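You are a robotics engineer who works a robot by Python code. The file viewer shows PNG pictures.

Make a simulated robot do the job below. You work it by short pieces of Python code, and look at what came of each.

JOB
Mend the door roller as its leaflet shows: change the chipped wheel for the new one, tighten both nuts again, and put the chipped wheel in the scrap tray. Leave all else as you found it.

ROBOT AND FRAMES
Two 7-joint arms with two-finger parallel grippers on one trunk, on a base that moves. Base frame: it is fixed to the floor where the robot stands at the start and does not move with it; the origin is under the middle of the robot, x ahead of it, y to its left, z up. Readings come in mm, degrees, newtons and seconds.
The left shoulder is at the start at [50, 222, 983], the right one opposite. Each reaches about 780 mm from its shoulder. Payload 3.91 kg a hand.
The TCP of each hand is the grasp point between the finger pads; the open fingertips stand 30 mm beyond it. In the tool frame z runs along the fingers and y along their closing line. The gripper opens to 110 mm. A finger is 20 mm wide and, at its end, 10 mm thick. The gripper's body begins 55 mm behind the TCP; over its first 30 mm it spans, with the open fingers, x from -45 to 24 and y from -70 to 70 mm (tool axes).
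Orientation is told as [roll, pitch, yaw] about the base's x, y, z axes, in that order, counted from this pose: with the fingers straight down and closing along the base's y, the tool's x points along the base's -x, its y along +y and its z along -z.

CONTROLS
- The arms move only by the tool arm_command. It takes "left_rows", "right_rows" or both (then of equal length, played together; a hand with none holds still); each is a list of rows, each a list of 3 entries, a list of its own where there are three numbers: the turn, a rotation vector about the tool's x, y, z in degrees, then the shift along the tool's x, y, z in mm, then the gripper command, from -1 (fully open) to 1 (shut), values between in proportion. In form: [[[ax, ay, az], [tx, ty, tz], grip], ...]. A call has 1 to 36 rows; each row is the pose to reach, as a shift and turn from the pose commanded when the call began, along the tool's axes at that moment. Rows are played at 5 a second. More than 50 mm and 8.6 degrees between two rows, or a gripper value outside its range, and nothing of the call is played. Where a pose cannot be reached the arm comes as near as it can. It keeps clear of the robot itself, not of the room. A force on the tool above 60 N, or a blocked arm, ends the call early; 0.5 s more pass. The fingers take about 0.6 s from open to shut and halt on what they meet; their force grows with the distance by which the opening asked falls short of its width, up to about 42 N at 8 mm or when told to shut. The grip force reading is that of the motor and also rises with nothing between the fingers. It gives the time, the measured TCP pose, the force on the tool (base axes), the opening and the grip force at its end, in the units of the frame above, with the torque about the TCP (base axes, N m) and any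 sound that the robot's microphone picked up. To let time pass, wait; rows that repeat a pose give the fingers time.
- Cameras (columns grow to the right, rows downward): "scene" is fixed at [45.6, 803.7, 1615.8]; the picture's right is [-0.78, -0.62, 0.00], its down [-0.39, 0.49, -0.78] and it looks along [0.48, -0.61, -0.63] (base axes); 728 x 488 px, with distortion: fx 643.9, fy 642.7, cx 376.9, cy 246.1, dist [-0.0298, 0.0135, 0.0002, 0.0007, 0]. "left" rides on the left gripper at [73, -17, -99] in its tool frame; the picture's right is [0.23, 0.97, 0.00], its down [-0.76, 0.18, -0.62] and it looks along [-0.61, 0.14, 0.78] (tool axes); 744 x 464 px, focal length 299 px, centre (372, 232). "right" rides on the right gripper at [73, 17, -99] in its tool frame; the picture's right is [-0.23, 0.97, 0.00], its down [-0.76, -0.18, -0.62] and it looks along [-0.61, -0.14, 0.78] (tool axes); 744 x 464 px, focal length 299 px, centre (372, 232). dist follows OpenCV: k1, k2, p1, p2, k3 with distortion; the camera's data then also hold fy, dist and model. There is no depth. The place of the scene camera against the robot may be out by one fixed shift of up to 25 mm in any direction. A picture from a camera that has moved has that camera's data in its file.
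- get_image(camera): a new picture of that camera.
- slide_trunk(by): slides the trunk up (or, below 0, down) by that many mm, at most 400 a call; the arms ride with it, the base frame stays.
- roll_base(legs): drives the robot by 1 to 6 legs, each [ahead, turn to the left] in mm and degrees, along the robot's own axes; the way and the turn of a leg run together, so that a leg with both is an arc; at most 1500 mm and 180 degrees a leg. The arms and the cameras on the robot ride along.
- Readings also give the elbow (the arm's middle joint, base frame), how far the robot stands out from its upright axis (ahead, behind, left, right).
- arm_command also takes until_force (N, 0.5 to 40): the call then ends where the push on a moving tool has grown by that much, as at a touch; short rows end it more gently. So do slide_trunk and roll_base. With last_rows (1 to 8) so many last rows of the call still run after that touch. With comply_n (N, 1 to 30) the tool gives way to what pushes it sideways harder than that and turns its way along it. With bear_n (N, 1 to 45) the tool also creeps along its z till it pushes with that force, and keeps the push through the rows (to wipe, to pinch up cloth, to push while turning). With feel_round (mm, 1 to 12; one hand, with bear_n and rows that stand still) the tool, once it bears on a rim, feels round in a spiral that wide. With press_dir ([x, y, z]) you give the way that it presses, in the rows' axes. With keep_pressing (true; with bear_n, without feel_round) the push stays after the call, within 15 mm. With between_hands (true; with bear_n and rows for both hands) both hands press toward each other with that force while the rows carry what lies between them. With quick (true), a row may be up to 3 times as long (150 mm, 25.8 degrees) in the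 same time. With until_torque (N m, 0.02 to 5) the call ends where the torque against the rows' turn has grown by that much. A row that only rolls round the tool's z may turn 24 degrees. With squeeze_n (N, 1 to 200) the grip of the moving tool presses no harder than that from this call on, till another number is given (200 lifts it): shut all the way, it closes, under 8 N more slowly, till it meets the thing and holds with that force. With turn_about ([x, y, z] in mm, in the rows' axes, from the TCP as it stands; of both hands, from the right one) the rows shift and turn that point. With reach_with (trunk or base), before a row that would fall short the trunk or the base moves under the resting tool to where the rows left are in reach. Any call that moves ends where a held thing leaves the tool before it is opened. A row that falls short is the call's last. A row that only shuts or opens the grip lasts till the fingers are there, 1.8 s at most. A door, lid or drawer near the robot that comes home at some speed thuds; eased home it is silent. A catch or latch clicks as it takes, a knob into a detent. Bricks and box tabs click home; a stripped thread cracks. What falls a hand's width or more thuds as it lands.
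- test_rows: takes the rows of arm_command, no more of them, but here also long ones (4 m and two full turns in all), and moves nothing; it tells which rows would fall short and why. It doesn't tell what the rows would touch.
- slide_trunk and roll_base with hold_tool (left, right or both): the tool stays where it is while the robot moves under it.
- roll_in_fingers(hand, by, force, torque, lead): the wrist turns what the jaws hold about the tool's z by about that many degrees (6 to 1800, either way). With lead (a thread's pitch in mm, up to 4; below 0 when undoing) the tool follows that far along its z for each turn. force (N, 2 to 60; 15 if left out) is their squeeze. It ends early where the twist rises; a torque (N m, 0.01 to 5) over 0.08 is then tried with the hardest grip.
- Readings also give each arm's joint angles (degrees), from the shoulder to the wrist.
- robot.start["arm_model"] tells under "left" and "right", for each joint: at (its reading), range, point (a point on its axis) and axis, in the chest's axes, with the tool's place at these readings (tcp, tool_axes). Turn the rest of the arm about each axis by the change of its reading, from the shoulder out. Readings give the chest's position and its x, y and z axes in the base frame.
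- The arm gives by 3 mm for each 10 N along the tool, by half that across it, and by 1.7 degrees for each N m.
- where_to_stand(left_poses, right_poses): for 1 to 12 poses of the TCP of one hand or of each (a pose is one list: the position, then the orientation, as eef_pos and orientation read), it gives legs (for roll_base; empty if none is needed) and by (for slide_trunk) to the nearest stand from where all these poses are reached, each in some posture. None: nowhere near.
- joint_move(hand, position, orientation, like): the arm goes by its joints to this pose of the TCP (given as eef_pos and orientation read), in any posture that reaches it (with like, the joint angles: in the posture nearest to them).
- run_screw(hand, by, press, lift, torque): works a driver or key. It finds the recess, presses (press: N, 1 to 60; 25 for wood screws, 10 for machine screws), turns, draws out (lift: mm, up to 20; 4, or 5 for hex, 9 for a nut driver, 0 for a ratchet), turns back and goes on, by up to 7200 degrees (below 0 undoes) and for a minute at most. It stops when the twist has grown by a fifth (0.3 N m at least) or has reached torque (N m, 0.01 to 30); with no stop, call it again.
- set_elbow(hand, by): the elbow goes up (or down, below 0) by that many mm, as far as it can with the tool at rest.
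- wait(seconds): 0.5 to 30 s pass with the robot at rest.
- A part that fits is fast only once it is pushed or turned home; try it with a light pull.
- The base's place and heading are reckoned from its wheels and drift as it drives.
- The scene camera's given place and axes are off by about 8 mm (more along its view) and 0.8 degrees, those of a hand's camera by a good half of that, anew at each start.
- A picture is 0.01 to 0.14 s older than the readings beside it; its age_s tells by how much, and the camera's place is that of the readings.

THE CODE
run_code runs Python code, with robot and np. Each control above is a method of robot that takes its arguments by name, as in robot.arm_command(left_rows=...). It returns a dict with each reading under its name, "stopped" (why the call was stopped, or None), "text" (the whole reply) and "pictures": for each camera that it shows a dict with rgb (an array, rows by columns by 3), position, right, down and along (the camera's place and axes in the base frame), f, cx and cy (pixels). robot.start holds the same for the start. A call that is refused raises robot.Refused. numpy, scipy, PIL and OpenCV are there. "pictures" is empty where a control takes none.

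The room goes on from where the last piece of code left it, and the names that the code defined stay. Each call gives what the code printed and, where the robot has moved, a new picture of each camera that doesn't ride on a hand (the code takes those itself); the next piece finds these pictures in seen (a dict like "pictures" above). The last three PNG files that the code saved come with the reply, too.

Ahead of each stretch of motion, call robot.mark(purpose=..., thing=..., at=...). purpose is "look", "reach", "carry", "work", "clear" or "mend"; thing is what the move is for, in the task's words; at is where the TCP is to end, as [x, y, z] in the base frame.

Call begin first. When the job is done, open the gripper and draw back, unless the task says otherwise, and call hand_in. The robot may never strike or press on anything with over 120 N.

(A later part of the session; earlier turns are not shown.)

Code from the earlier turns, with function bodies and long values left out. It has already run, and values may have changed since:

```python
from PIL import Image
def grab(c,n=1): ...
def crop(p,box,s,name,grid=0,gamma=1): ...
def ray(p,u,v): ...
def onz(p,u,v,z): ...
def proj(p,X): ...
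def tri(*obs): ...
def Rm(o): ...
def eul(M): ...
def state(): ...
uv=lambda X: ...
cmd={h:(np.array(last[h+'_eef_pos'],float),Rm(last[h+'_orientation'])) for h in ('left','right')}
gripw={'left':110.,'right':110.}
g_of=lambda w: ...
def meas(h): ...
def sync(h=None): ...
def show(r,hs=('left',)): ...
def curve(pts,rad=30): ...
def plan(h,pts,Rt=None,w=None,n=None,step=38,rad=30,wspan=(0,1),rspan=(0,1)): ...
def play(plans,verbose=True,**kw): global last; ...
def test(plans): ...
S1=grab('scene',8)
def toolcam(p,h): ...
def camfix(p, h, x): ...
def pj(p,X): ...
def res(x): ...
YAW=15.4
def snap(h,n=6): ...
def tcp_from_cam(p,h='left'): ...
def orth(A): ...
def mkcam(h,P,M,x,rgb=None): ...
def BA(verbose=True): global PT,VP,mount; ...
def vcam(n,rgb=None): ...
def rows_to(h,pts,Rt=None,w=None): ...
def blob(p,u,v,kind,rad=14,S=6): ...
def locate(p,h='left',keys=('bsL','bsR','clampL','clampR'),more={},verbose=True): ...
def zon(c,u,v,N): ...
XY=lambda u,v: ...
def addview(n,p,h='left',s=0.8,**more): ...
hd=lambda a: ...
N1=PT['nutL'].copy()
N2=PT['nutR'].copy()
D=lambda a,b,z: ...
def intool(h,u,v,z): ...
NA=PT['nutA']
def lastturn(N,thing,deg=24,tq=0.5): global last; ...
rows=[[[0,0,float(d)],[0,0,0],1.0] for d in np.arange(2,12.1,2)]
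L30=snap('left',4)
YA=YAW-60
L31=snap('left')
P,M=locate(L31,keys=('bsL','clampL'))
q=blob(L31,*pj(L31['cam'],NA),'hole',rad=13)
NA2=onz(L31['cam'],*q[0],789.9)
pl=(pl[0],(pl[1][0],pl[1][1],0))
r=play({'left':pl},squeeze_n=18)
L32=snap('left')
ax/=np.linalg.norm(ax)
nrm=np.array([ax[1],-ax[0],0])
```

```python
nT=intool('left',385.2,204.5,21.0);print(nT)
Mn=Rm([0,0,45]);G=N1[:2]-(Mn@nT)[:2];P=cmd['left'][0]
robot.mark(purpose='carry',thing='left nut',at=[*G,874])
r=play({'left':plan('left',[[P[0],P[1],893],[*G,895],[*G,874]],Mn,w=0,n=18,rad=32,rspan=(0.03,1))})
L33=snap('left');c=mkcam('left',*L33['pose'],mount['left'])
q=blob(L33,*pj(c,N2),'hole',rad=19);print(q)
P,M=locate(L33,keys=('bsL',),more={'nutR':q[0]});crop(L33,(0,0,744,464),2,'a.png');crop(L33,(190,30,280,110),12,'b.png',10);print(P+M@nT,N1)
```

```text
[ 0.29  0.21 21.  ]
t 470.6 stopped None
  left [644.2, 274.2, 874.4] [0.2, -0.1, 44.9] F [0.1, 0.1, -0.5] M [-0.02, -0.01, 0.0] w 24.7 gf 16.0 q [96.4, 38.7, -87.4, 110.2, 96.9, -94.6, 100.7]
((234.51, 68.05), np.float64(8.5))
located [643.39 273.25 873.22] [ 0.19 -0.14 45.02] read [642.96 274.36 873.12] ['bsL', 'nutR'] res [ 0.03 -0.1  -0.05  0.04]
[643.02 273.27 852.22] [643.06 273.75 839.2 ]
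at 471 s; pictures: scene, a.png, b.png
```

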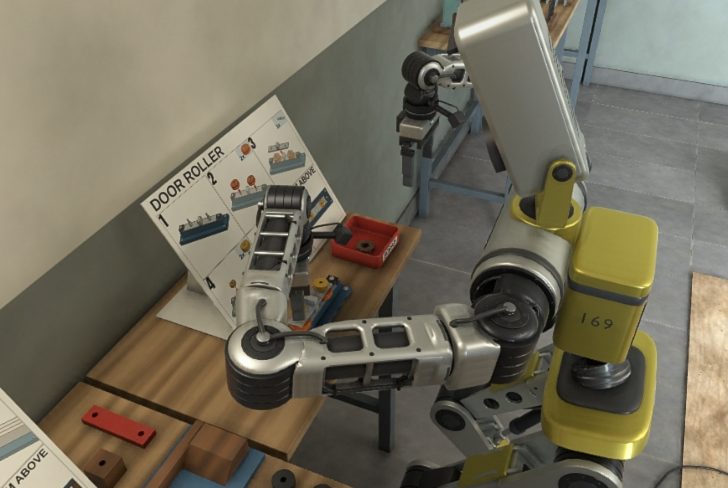

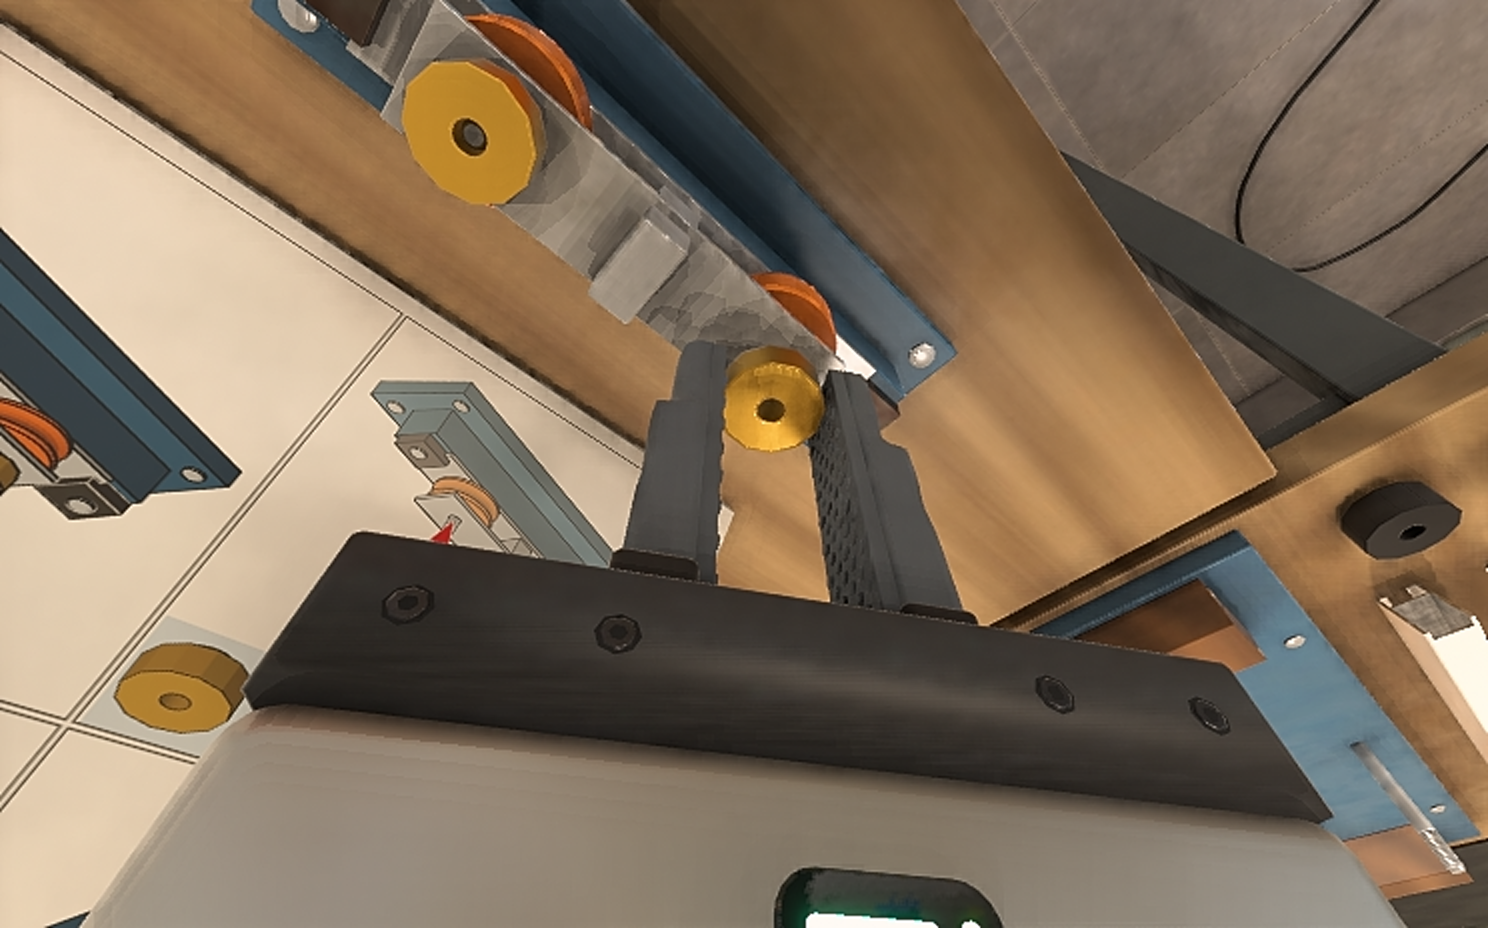

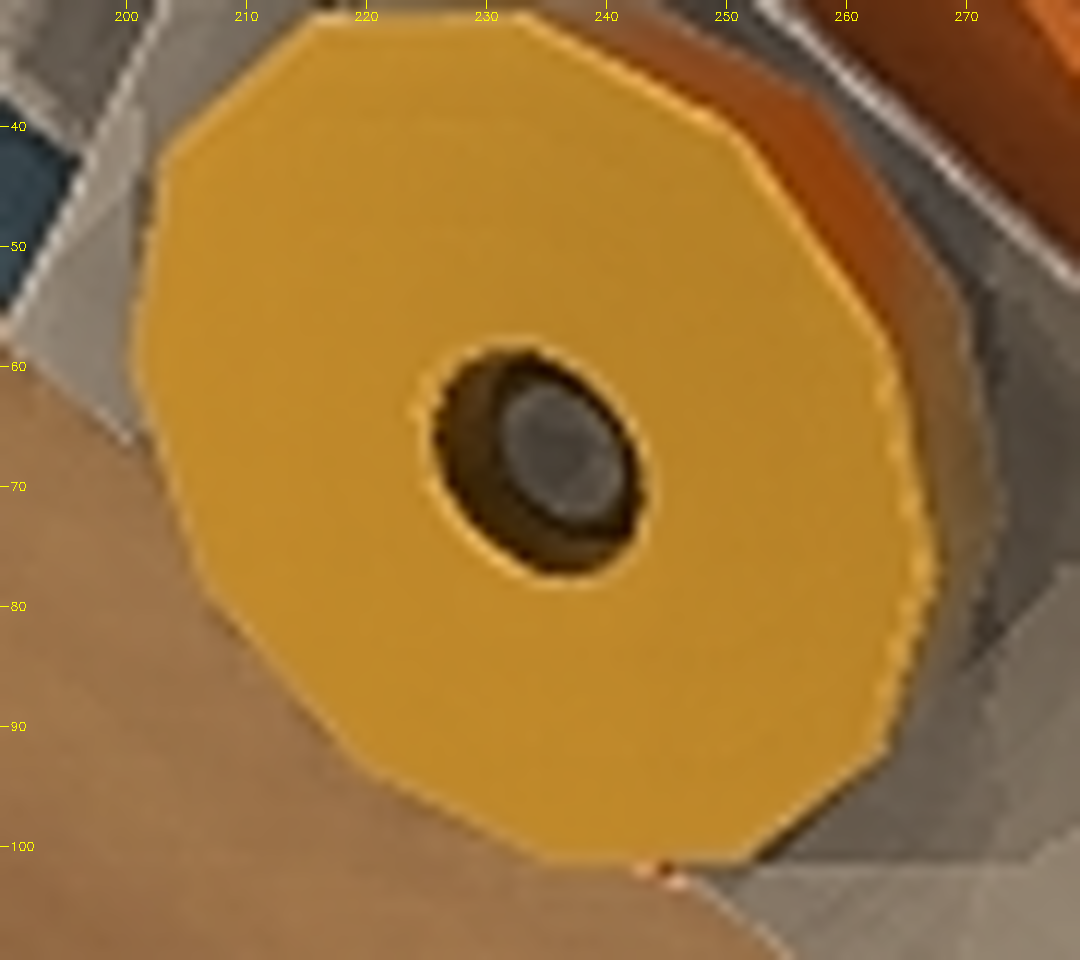

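```python
cmd['left']=(P,M);G=N1[:2]-(M@nT)[:2]
robot.mark(purpose='carry',thing='left nut',at=[*G,863.5])
r=play({'left':rows_to('left',[[*G,z] for z in np.arange(872.5,860,-0.95)],w=0)},until_force=3)
L34=snap('left');c=mkcam('left',*L34['pose'],mount['left']);q=blob(L34,*pj(c,N2),'hole',rad=19)
P,M=locate(L34,keys=('bsL',),more={'nutR':q[0]});crop(L34,(340,160,430,240),12,'b.png',10);print(P+M@nT,N1)
```

```text
t 473.6 stopped stopped in row 12 (left hand): the force on the tool changed by as much as was asked; the commanded pose now lies on the row's line, as far along as the tool got
  left [643.8, 274.4, 864.2] [0.1, -0.2, 44.9] F [0.7, -0.2, 0.8] M [-0.06, -0.02, 0.01] w 24.7 gf 15.7 q [95.3, 39.0, -87.9, 110.6, 95.7, -93.8, 100.7]
located [643.48 274.04 864.13] [ 0.05 -0.21 45.  ] read [643.1  274.7  863.93] ['bsL', 'nutR'] res [ 0.07 -0.18 -0.07  0.09]
[643.17 274.05 843.13] [643.06 273.75 839.2 ]
at 474 s; pictures: scene, b.png
```

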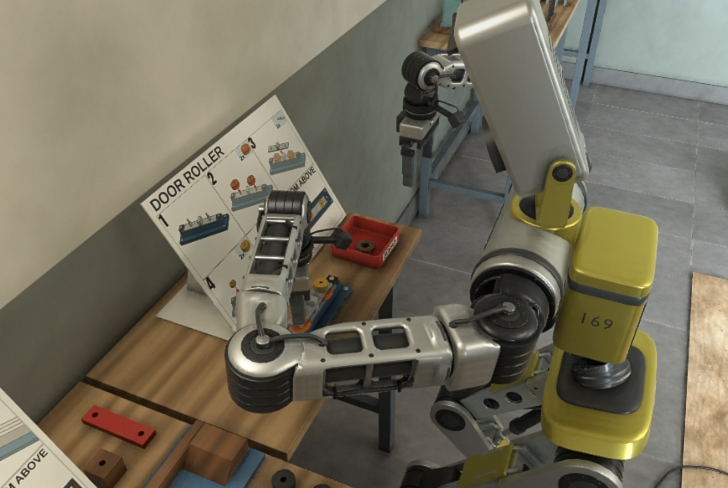

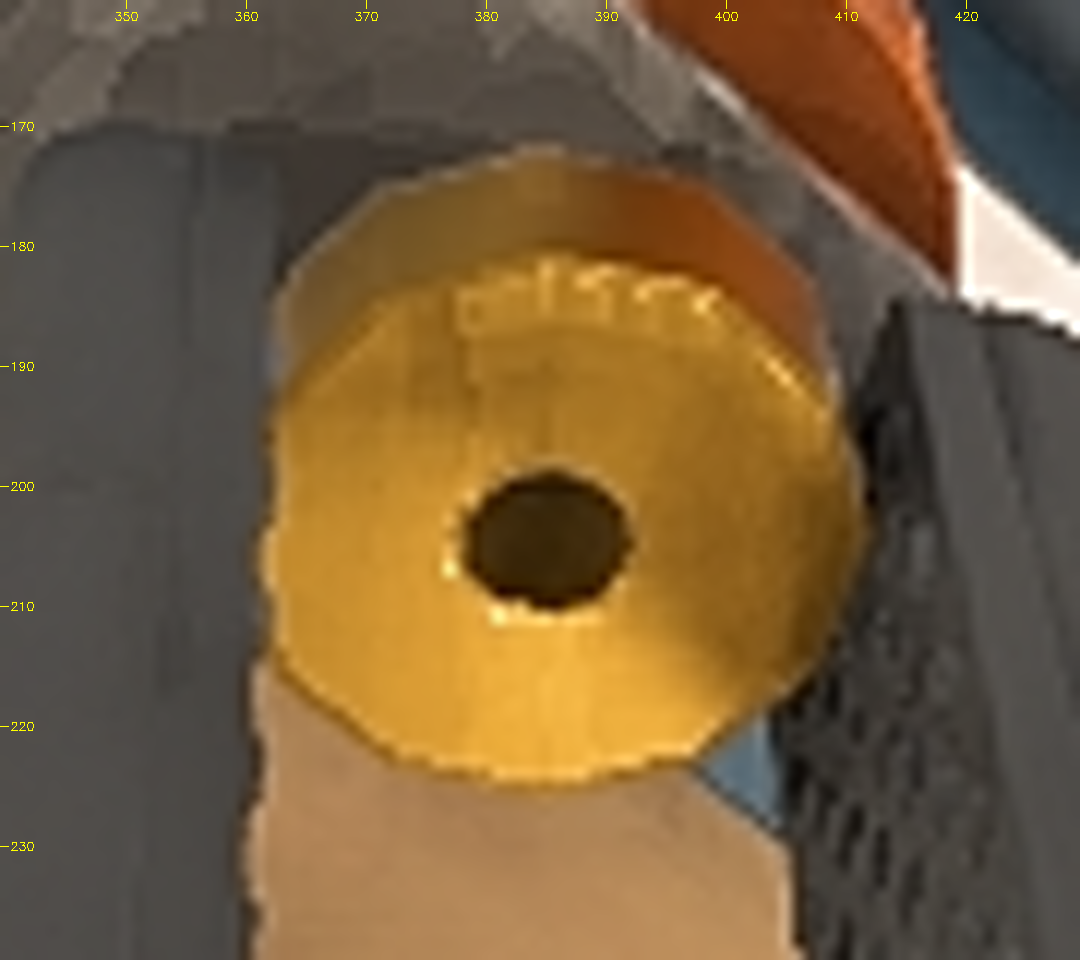

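```python
robot.mark(purpose='work',thing='left nut',at=[*G,860])
for i in range(2):
    r=robot.roll_in_fingers(hand='left',by=1800 if i==0 else 720,force=15,lead=1.0);last=r;show(r);print(r['fingers rolled'],r['strokes'],r['left_elbow']);print([l for l in r['text'].split('\n') if not l.startswith(('left_','right_'))])
    L35=snap('left');crop(L35,(340,160,430,240),12,f'b{i}.png',10)
    if r['stopped'] or r['left_eef_pos'][2]<859.3: break
P,M=locate(L35);crop(L35,(0,0,744,464),2,'a.png')
```

```text
t 532.0 stopped None
  left [642.6, 272.5, 861.9] [0.4, 0.7, 154.8] F [-0.5, 0.0, 0.2] M [-0.02, -0.01, 0.02] w 38.9 gf 0.1 q [75.0, 35.5, -63.8, 111.1, 84.4, -109.6, -149.5]
1150.0 7 [472.3, 486.4, 955.2]
['time_s: 532.0', 'trunk travel left (down, up): [-253.0, 230.0]', 'robot x, y, heading: [292.4, 38.4, 15.9]', 'stands out: [492.0, 293.0, 449.0, 564.0]', 'chest position: [292.8, 39.6, 1009.9]', 'chest axes: [[0.9606, 0.2778, 0.0], [-0.2778, 0.9606, 0.0], [0.0, 0.0, 1.0]]', 'fingers rolled: 1150.0', 'strokes: 7']
t 589.8 stopped it turns too hard, or the strokes slip, at about 0.33 N m
  left [642.9, 274.5, 862.2] [0.1, -0.6, -35.6] F [0.6, -0.7, -1.1] M [-0.04, -0.02, -0.01] w 39.3 gf 0.1 q [69.7, 33.0, -57.4, 111.3, 80.4, -114.7, 19.3]
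490.0 7 [475.1, 479.8, 929.2]
['time_s: 589.8', 'trunk travel left (down, up): [-253.0, 230.0]', 'robot x, y, heading: [292.4, 38.4, 15.9]', 'stands out: [459.0, 293.0, 440.0, 564.0]', 'chest position: [292.8, 39.6, 1009.9]', 'chest axes: [[0.9606, 0.2778, 0.0], [-0.2778, 0.9606, 0.0], [0.0, 0.0, 1.0]]', 'fingers rolled: 490.0', 'strokes: 7', 'stopped: it turns too hard, or the strokes slip, at about 0.33 N m']
located [642.64 274.1  860.62] [  0.11  -0.66 -35.68] read [642.25 273.56 861.1 ] ['bsL', 'bsR', 'clampL'] res [ 0.07  0.05  0.01 -0.07 -0.04 -0.01]
at 590 s; pictures: scene, b0.png, b1.png, a.png
```

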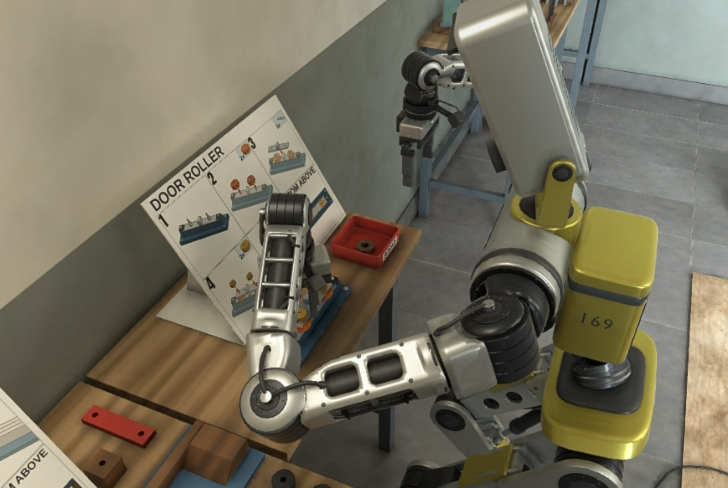

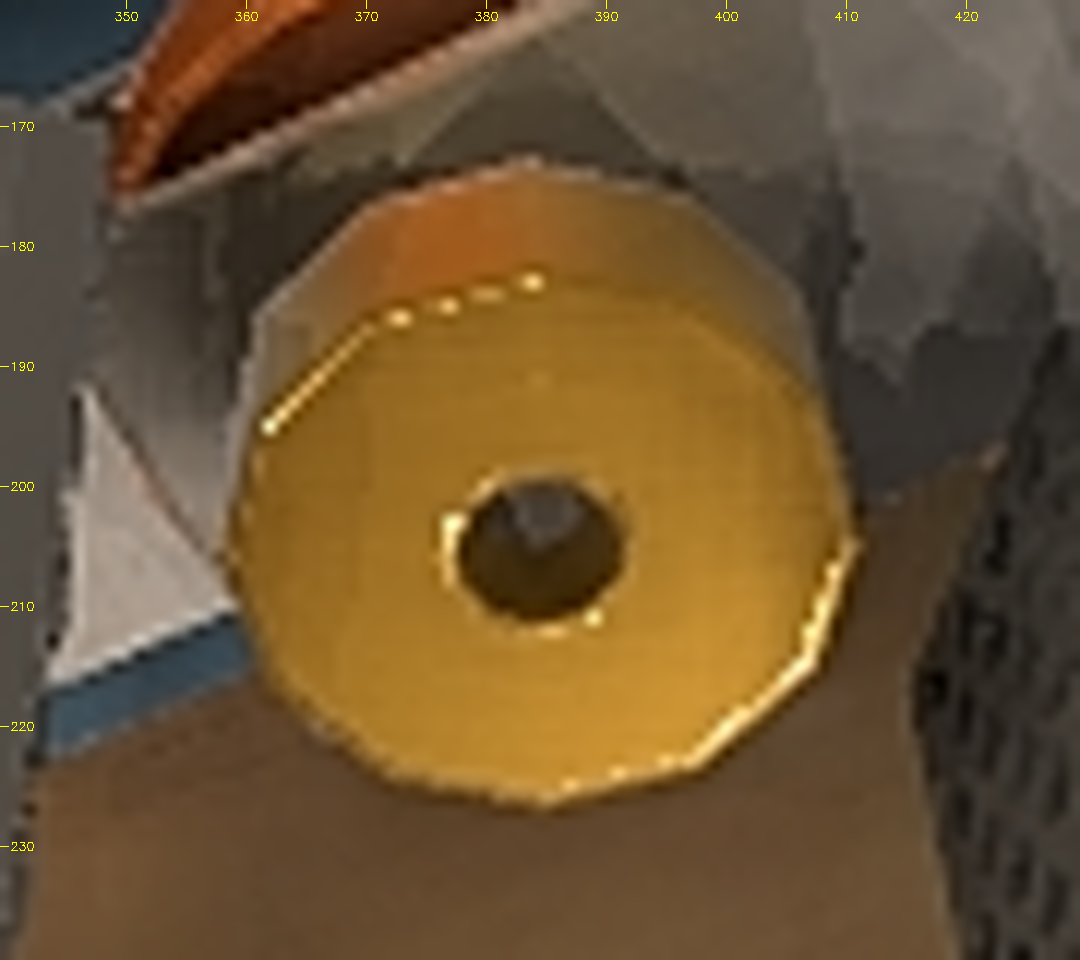

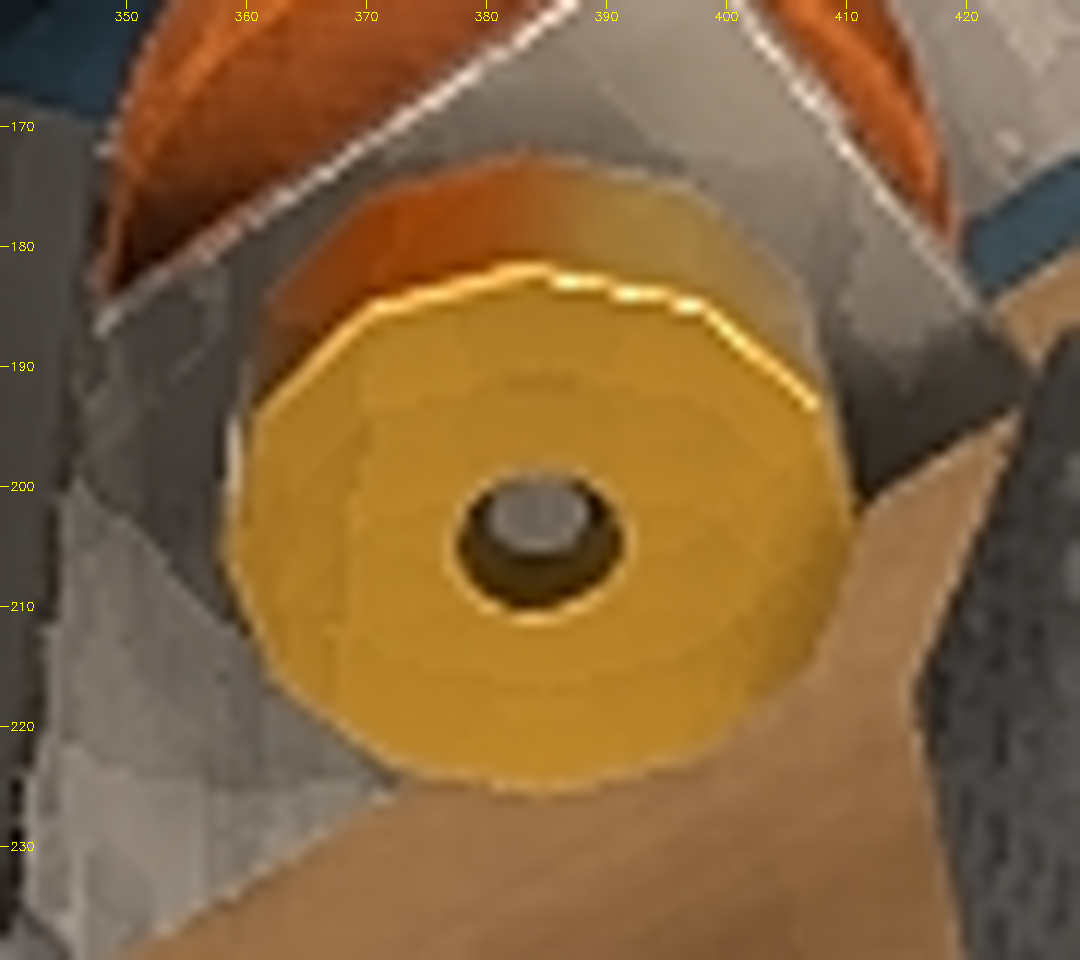

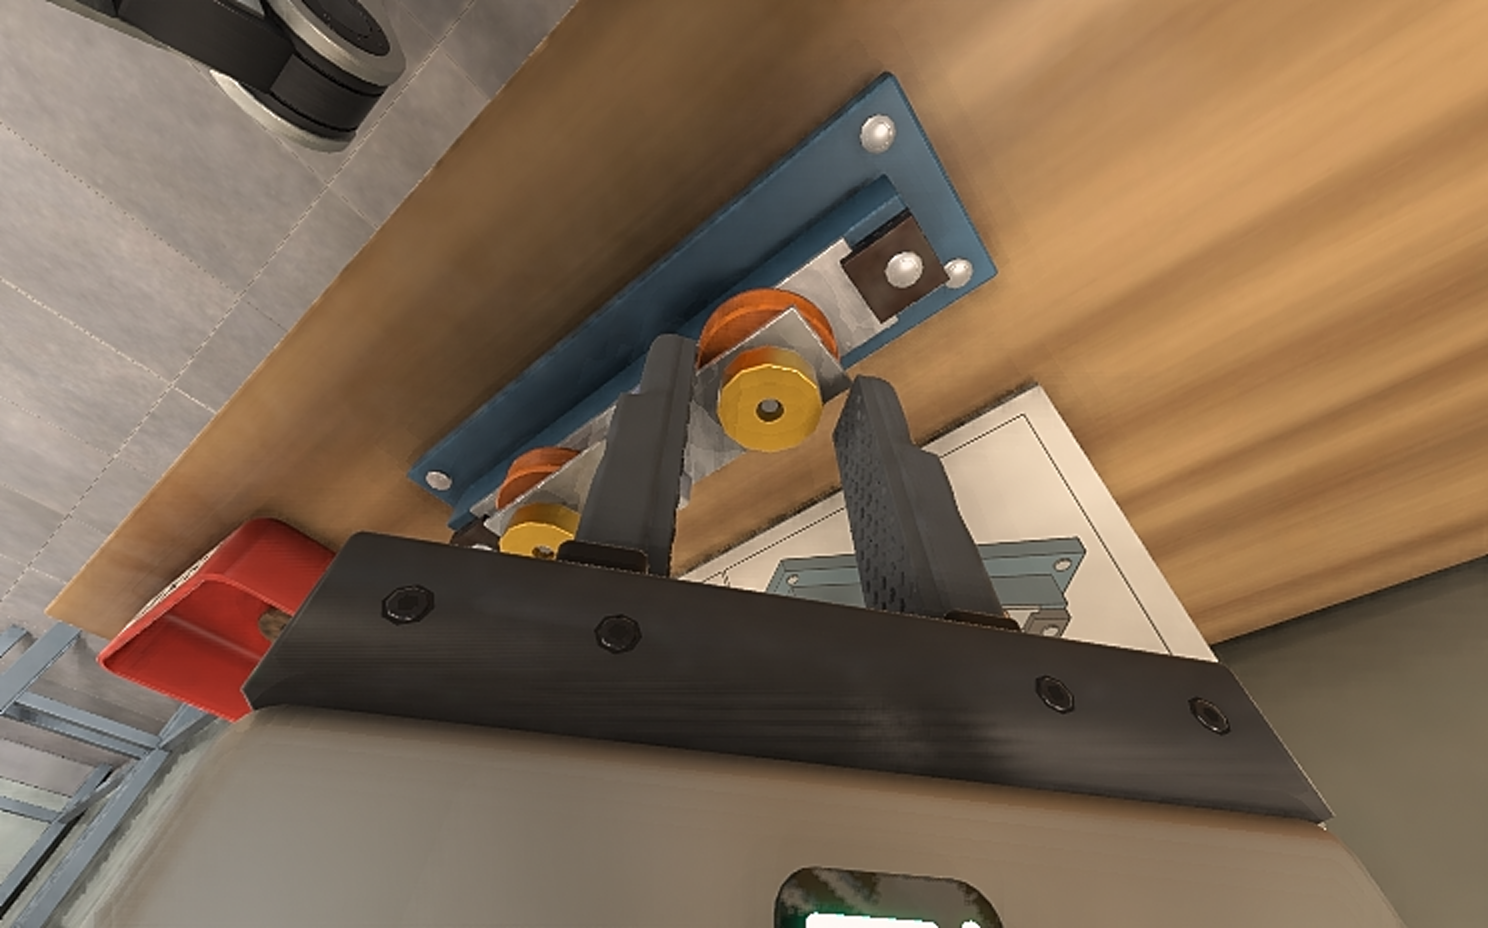

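```python
cmd['left']=(P,M);yaw=eul(M)[2]
robot.mark(purpose='work',thing='left nut',at=[*N1[:2],859.3])
r=play({'left':rows_to('left',[[*N1[:2],859.3]]*2,[0,0,yaw],w=[32,0])},squeeze_n=200)
rows=[[[0,0,float(d)],[0,0,0],1.0] for d in np.arange(2.5,55.1,2.5)]
r=robot.arm_command(left_rows=rows,until_torque=0.5);last=r;show(r);print([l for l in r['text'].split('\n') if not l.startswith(('left_','right_'))])
L36=snap('left');P,M=locate(L36,keys=('bsL','clampL','bsL2'));crop(L36,(340,160,430,240),12,'b.png',10)
```

```text
t 590.5 stopped None
  left [642.6, 274.1, 860.1] [-0.2, 0.0, -35.7] F [-0.9, 0.3, -0.1] M [0.01, 0.03, 0.0] w 24.2 gf 42.4 q [70.7, 33.3, -59.1, 110.7, 81.3, -113.9, 19.4]
t 596.4 stopped None
  left [642.6, 273.6, 859.9] [-0.4, -0.2, -89.6] F [-3.1, -1.4, -0.2] M [0.0, 0.03, 0.47] w 24.3 gf 42.0 q [84.7, 37.9, -76.4, 110.5, 90.1, -101.1, -33.6]
['time_s: 596.4', "left joints allow a turn about the tool's z of: [130.0, -200.0]", 'trunk travel left (down, up): [-253.0, 230.0]', 'robot x, y, heading: [292.4, 38.4, 15.9]', 'stands out: [462.0, 293.0, 454.0, 564.0]', 'chest position: [293.2, 39.9, 1013.6]', 'chest axes: [[0.9607, 0.2777, 0.0004], [-0.2777, 0.9607, 0.0001], [-0.0003, -0.0002, 1.0]]']
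located [643.2  274.01 859.92] [ -0.36  -0.21 -89.65] read [642.4  273.58 859.21] ['bsL', 'clampL', 'bsL2'] res [-0.07  0.1  -0.05  0.03  0.19 -0.13]
at 596 s; pictures: scene, b.png
```

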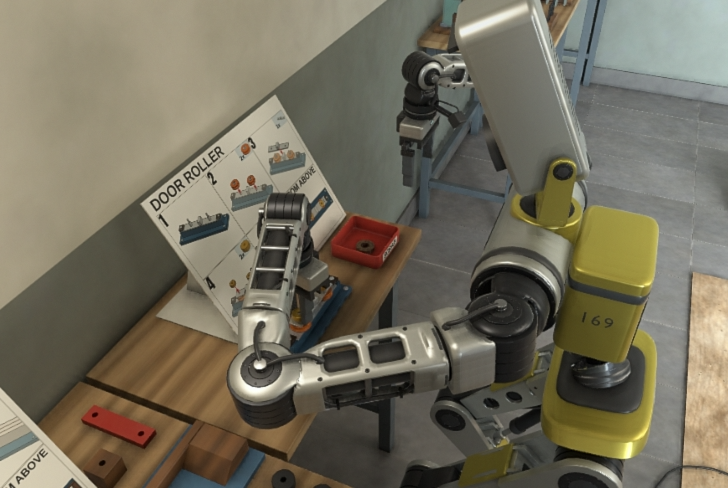

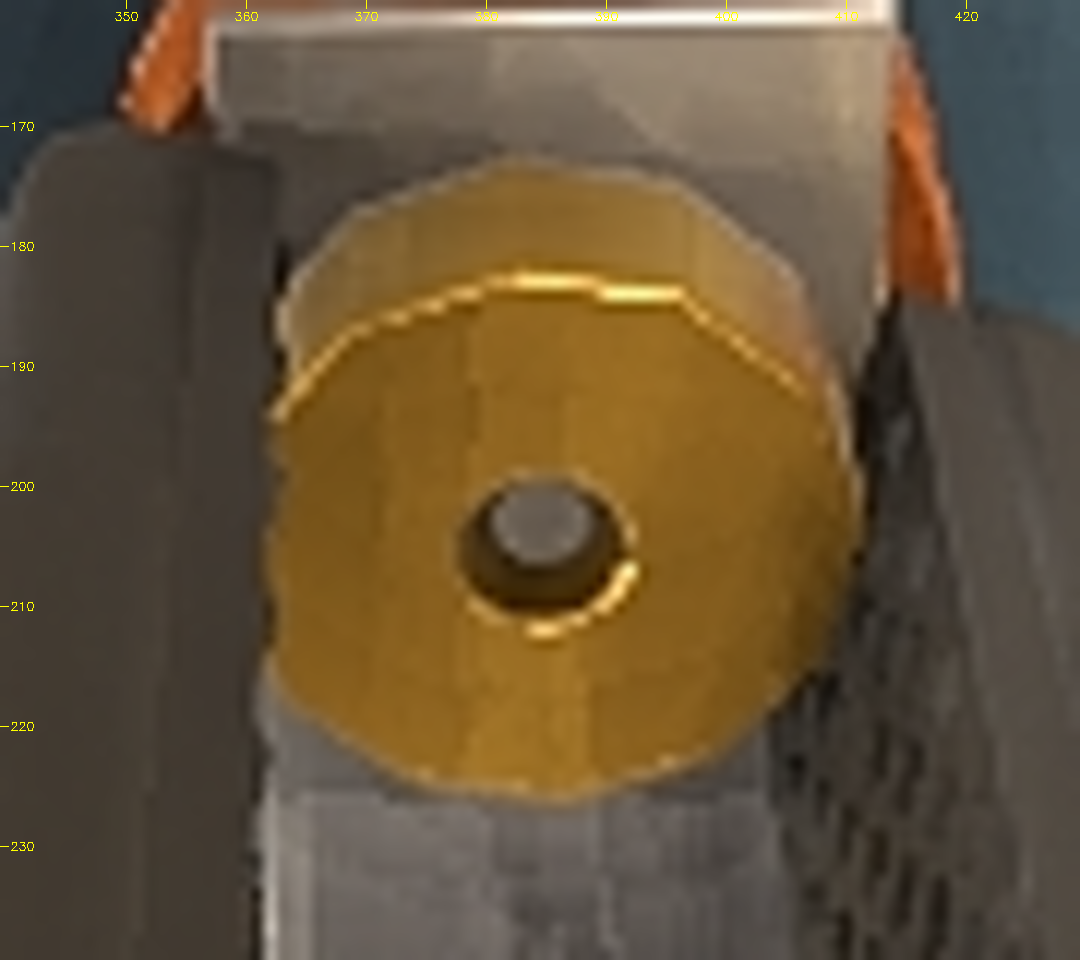

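```python
cmd['left']=(P,M);gripw['left']=0;E=XY(615,70)
robot.mark(purpose='clear',thing='left nut',at=[*E,955])
r=play({'left':rows_to('left',[P],w=40)},verbose=False)
r=play({'left':plan('left',[[P[0],P[1],930],[*E,955]],[0,0,YAW],w=110,n=20,rad=40,wspan=(0.35,0.8))})
L37=snap('left');P,M=locate(L37);SF=grab('scene',6)
for n in (N1,N2): print(zon(L37['cam'],*blob(L37,*pj(L37['cam'],n),'hole',rad=10)[0],n))
crop(L37,(0,0,744,464),2,'a.png');crop(L37,(230,140,490,280),6,'b.png');Image.fromarray(np.hstack([S1['rgb'][80:488,0:430],SF['rgb'][80:488,0:430]])).resize((1720,816),Image.LANCZOS).save('c.png')
```

```text
t 601.5 stopped None
  left [572.7, 233.1, 952.7] [0.0, -0.2, 14.7] F [-0.7, 0.3, 0.1] M [-0.01, 0.01, 0.02] w 109.8 gf 0.0 q [107.3, 37.5, -80.4, 120.9, 112.3, -99.6, 85.0]
located [573.12 232.94 952.95] [-0.01 -0.27 14.67] read [572.43 233.51 952.92] ['bsL', 'bsR', 'clampL'] res [-0.07 -0.01  0.01 -0.04 -0.03  0.08]
[643.08 273.7  838.94]
[665.2  193.37 838.58]
at 602 s; pictures: scene, a.png, b.png, c.png
```

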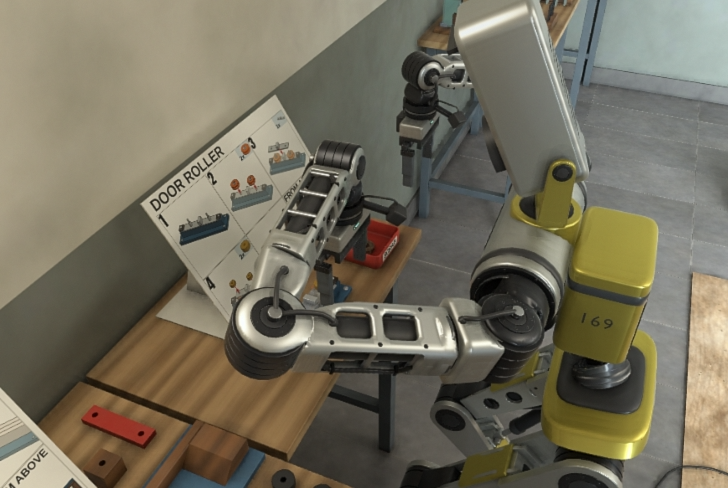

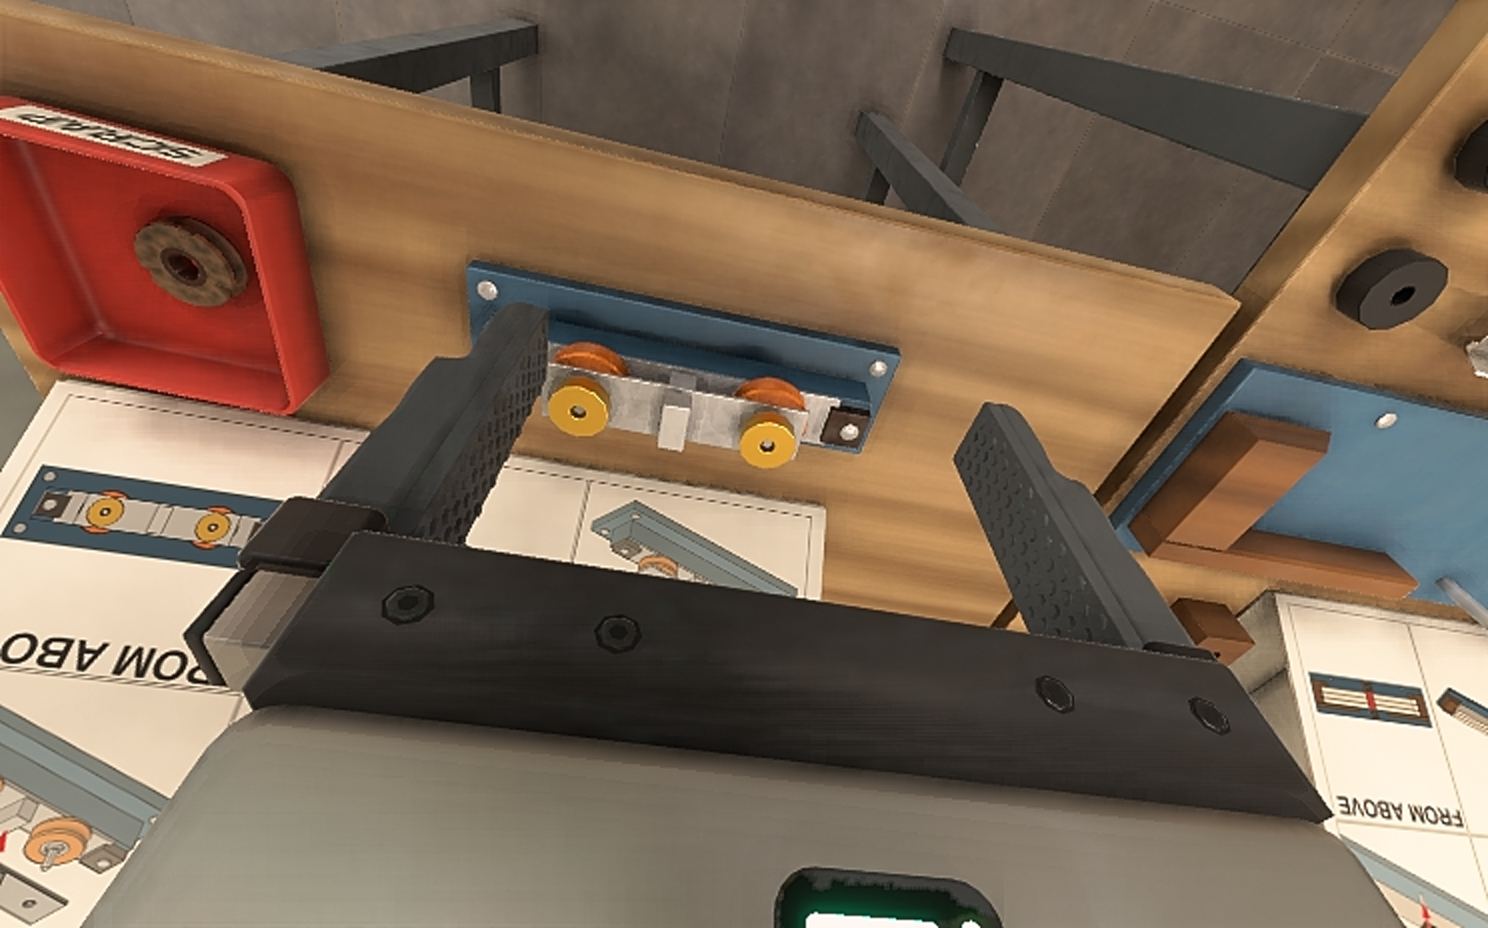

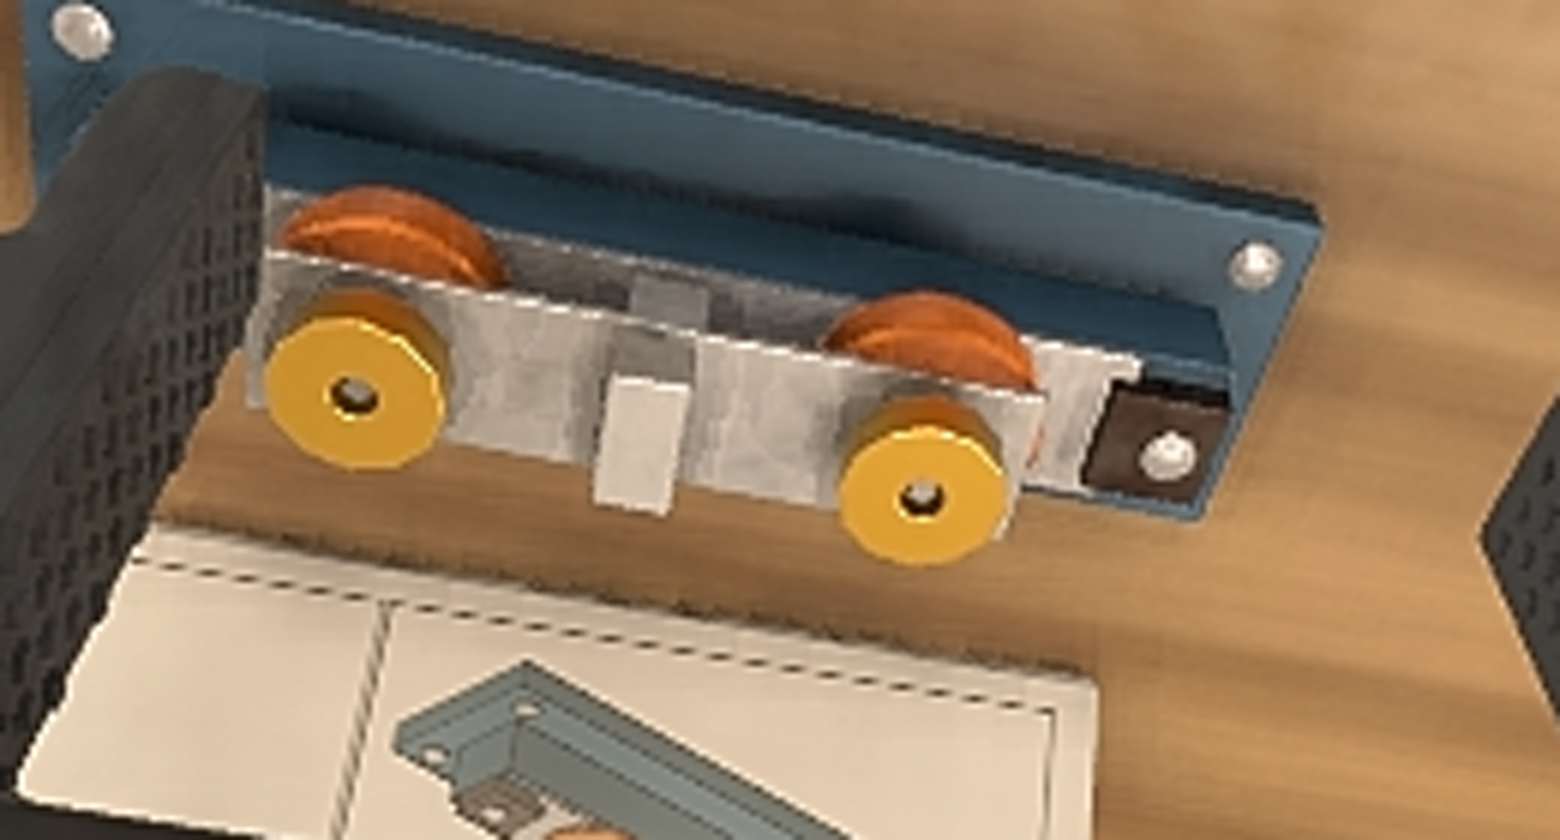

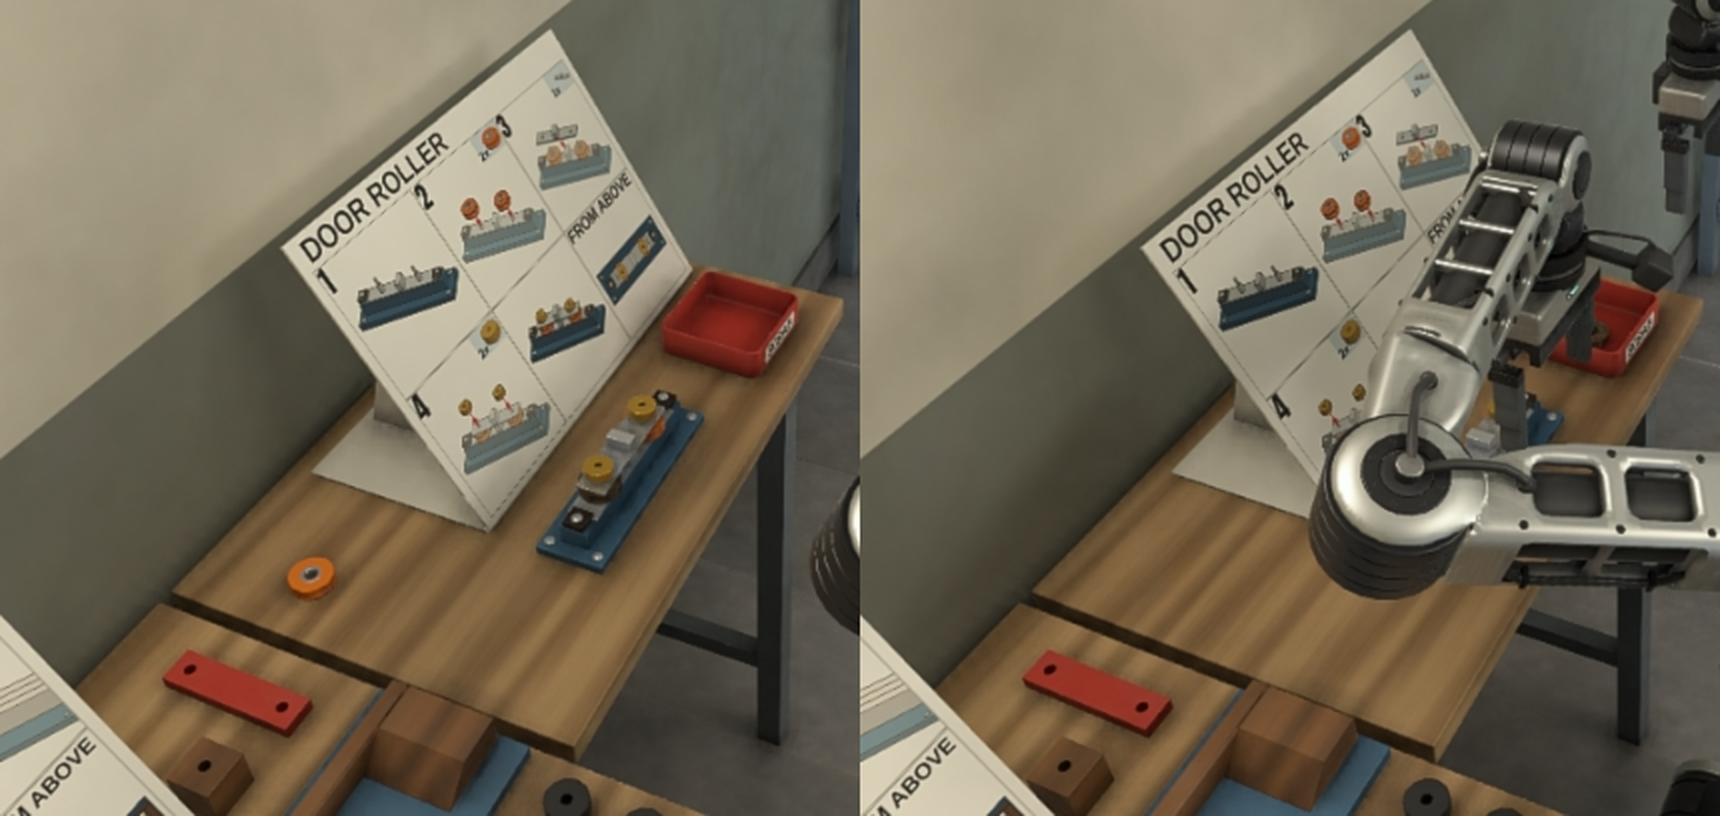

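Request:
hand_in()

```text
Handed in.
```

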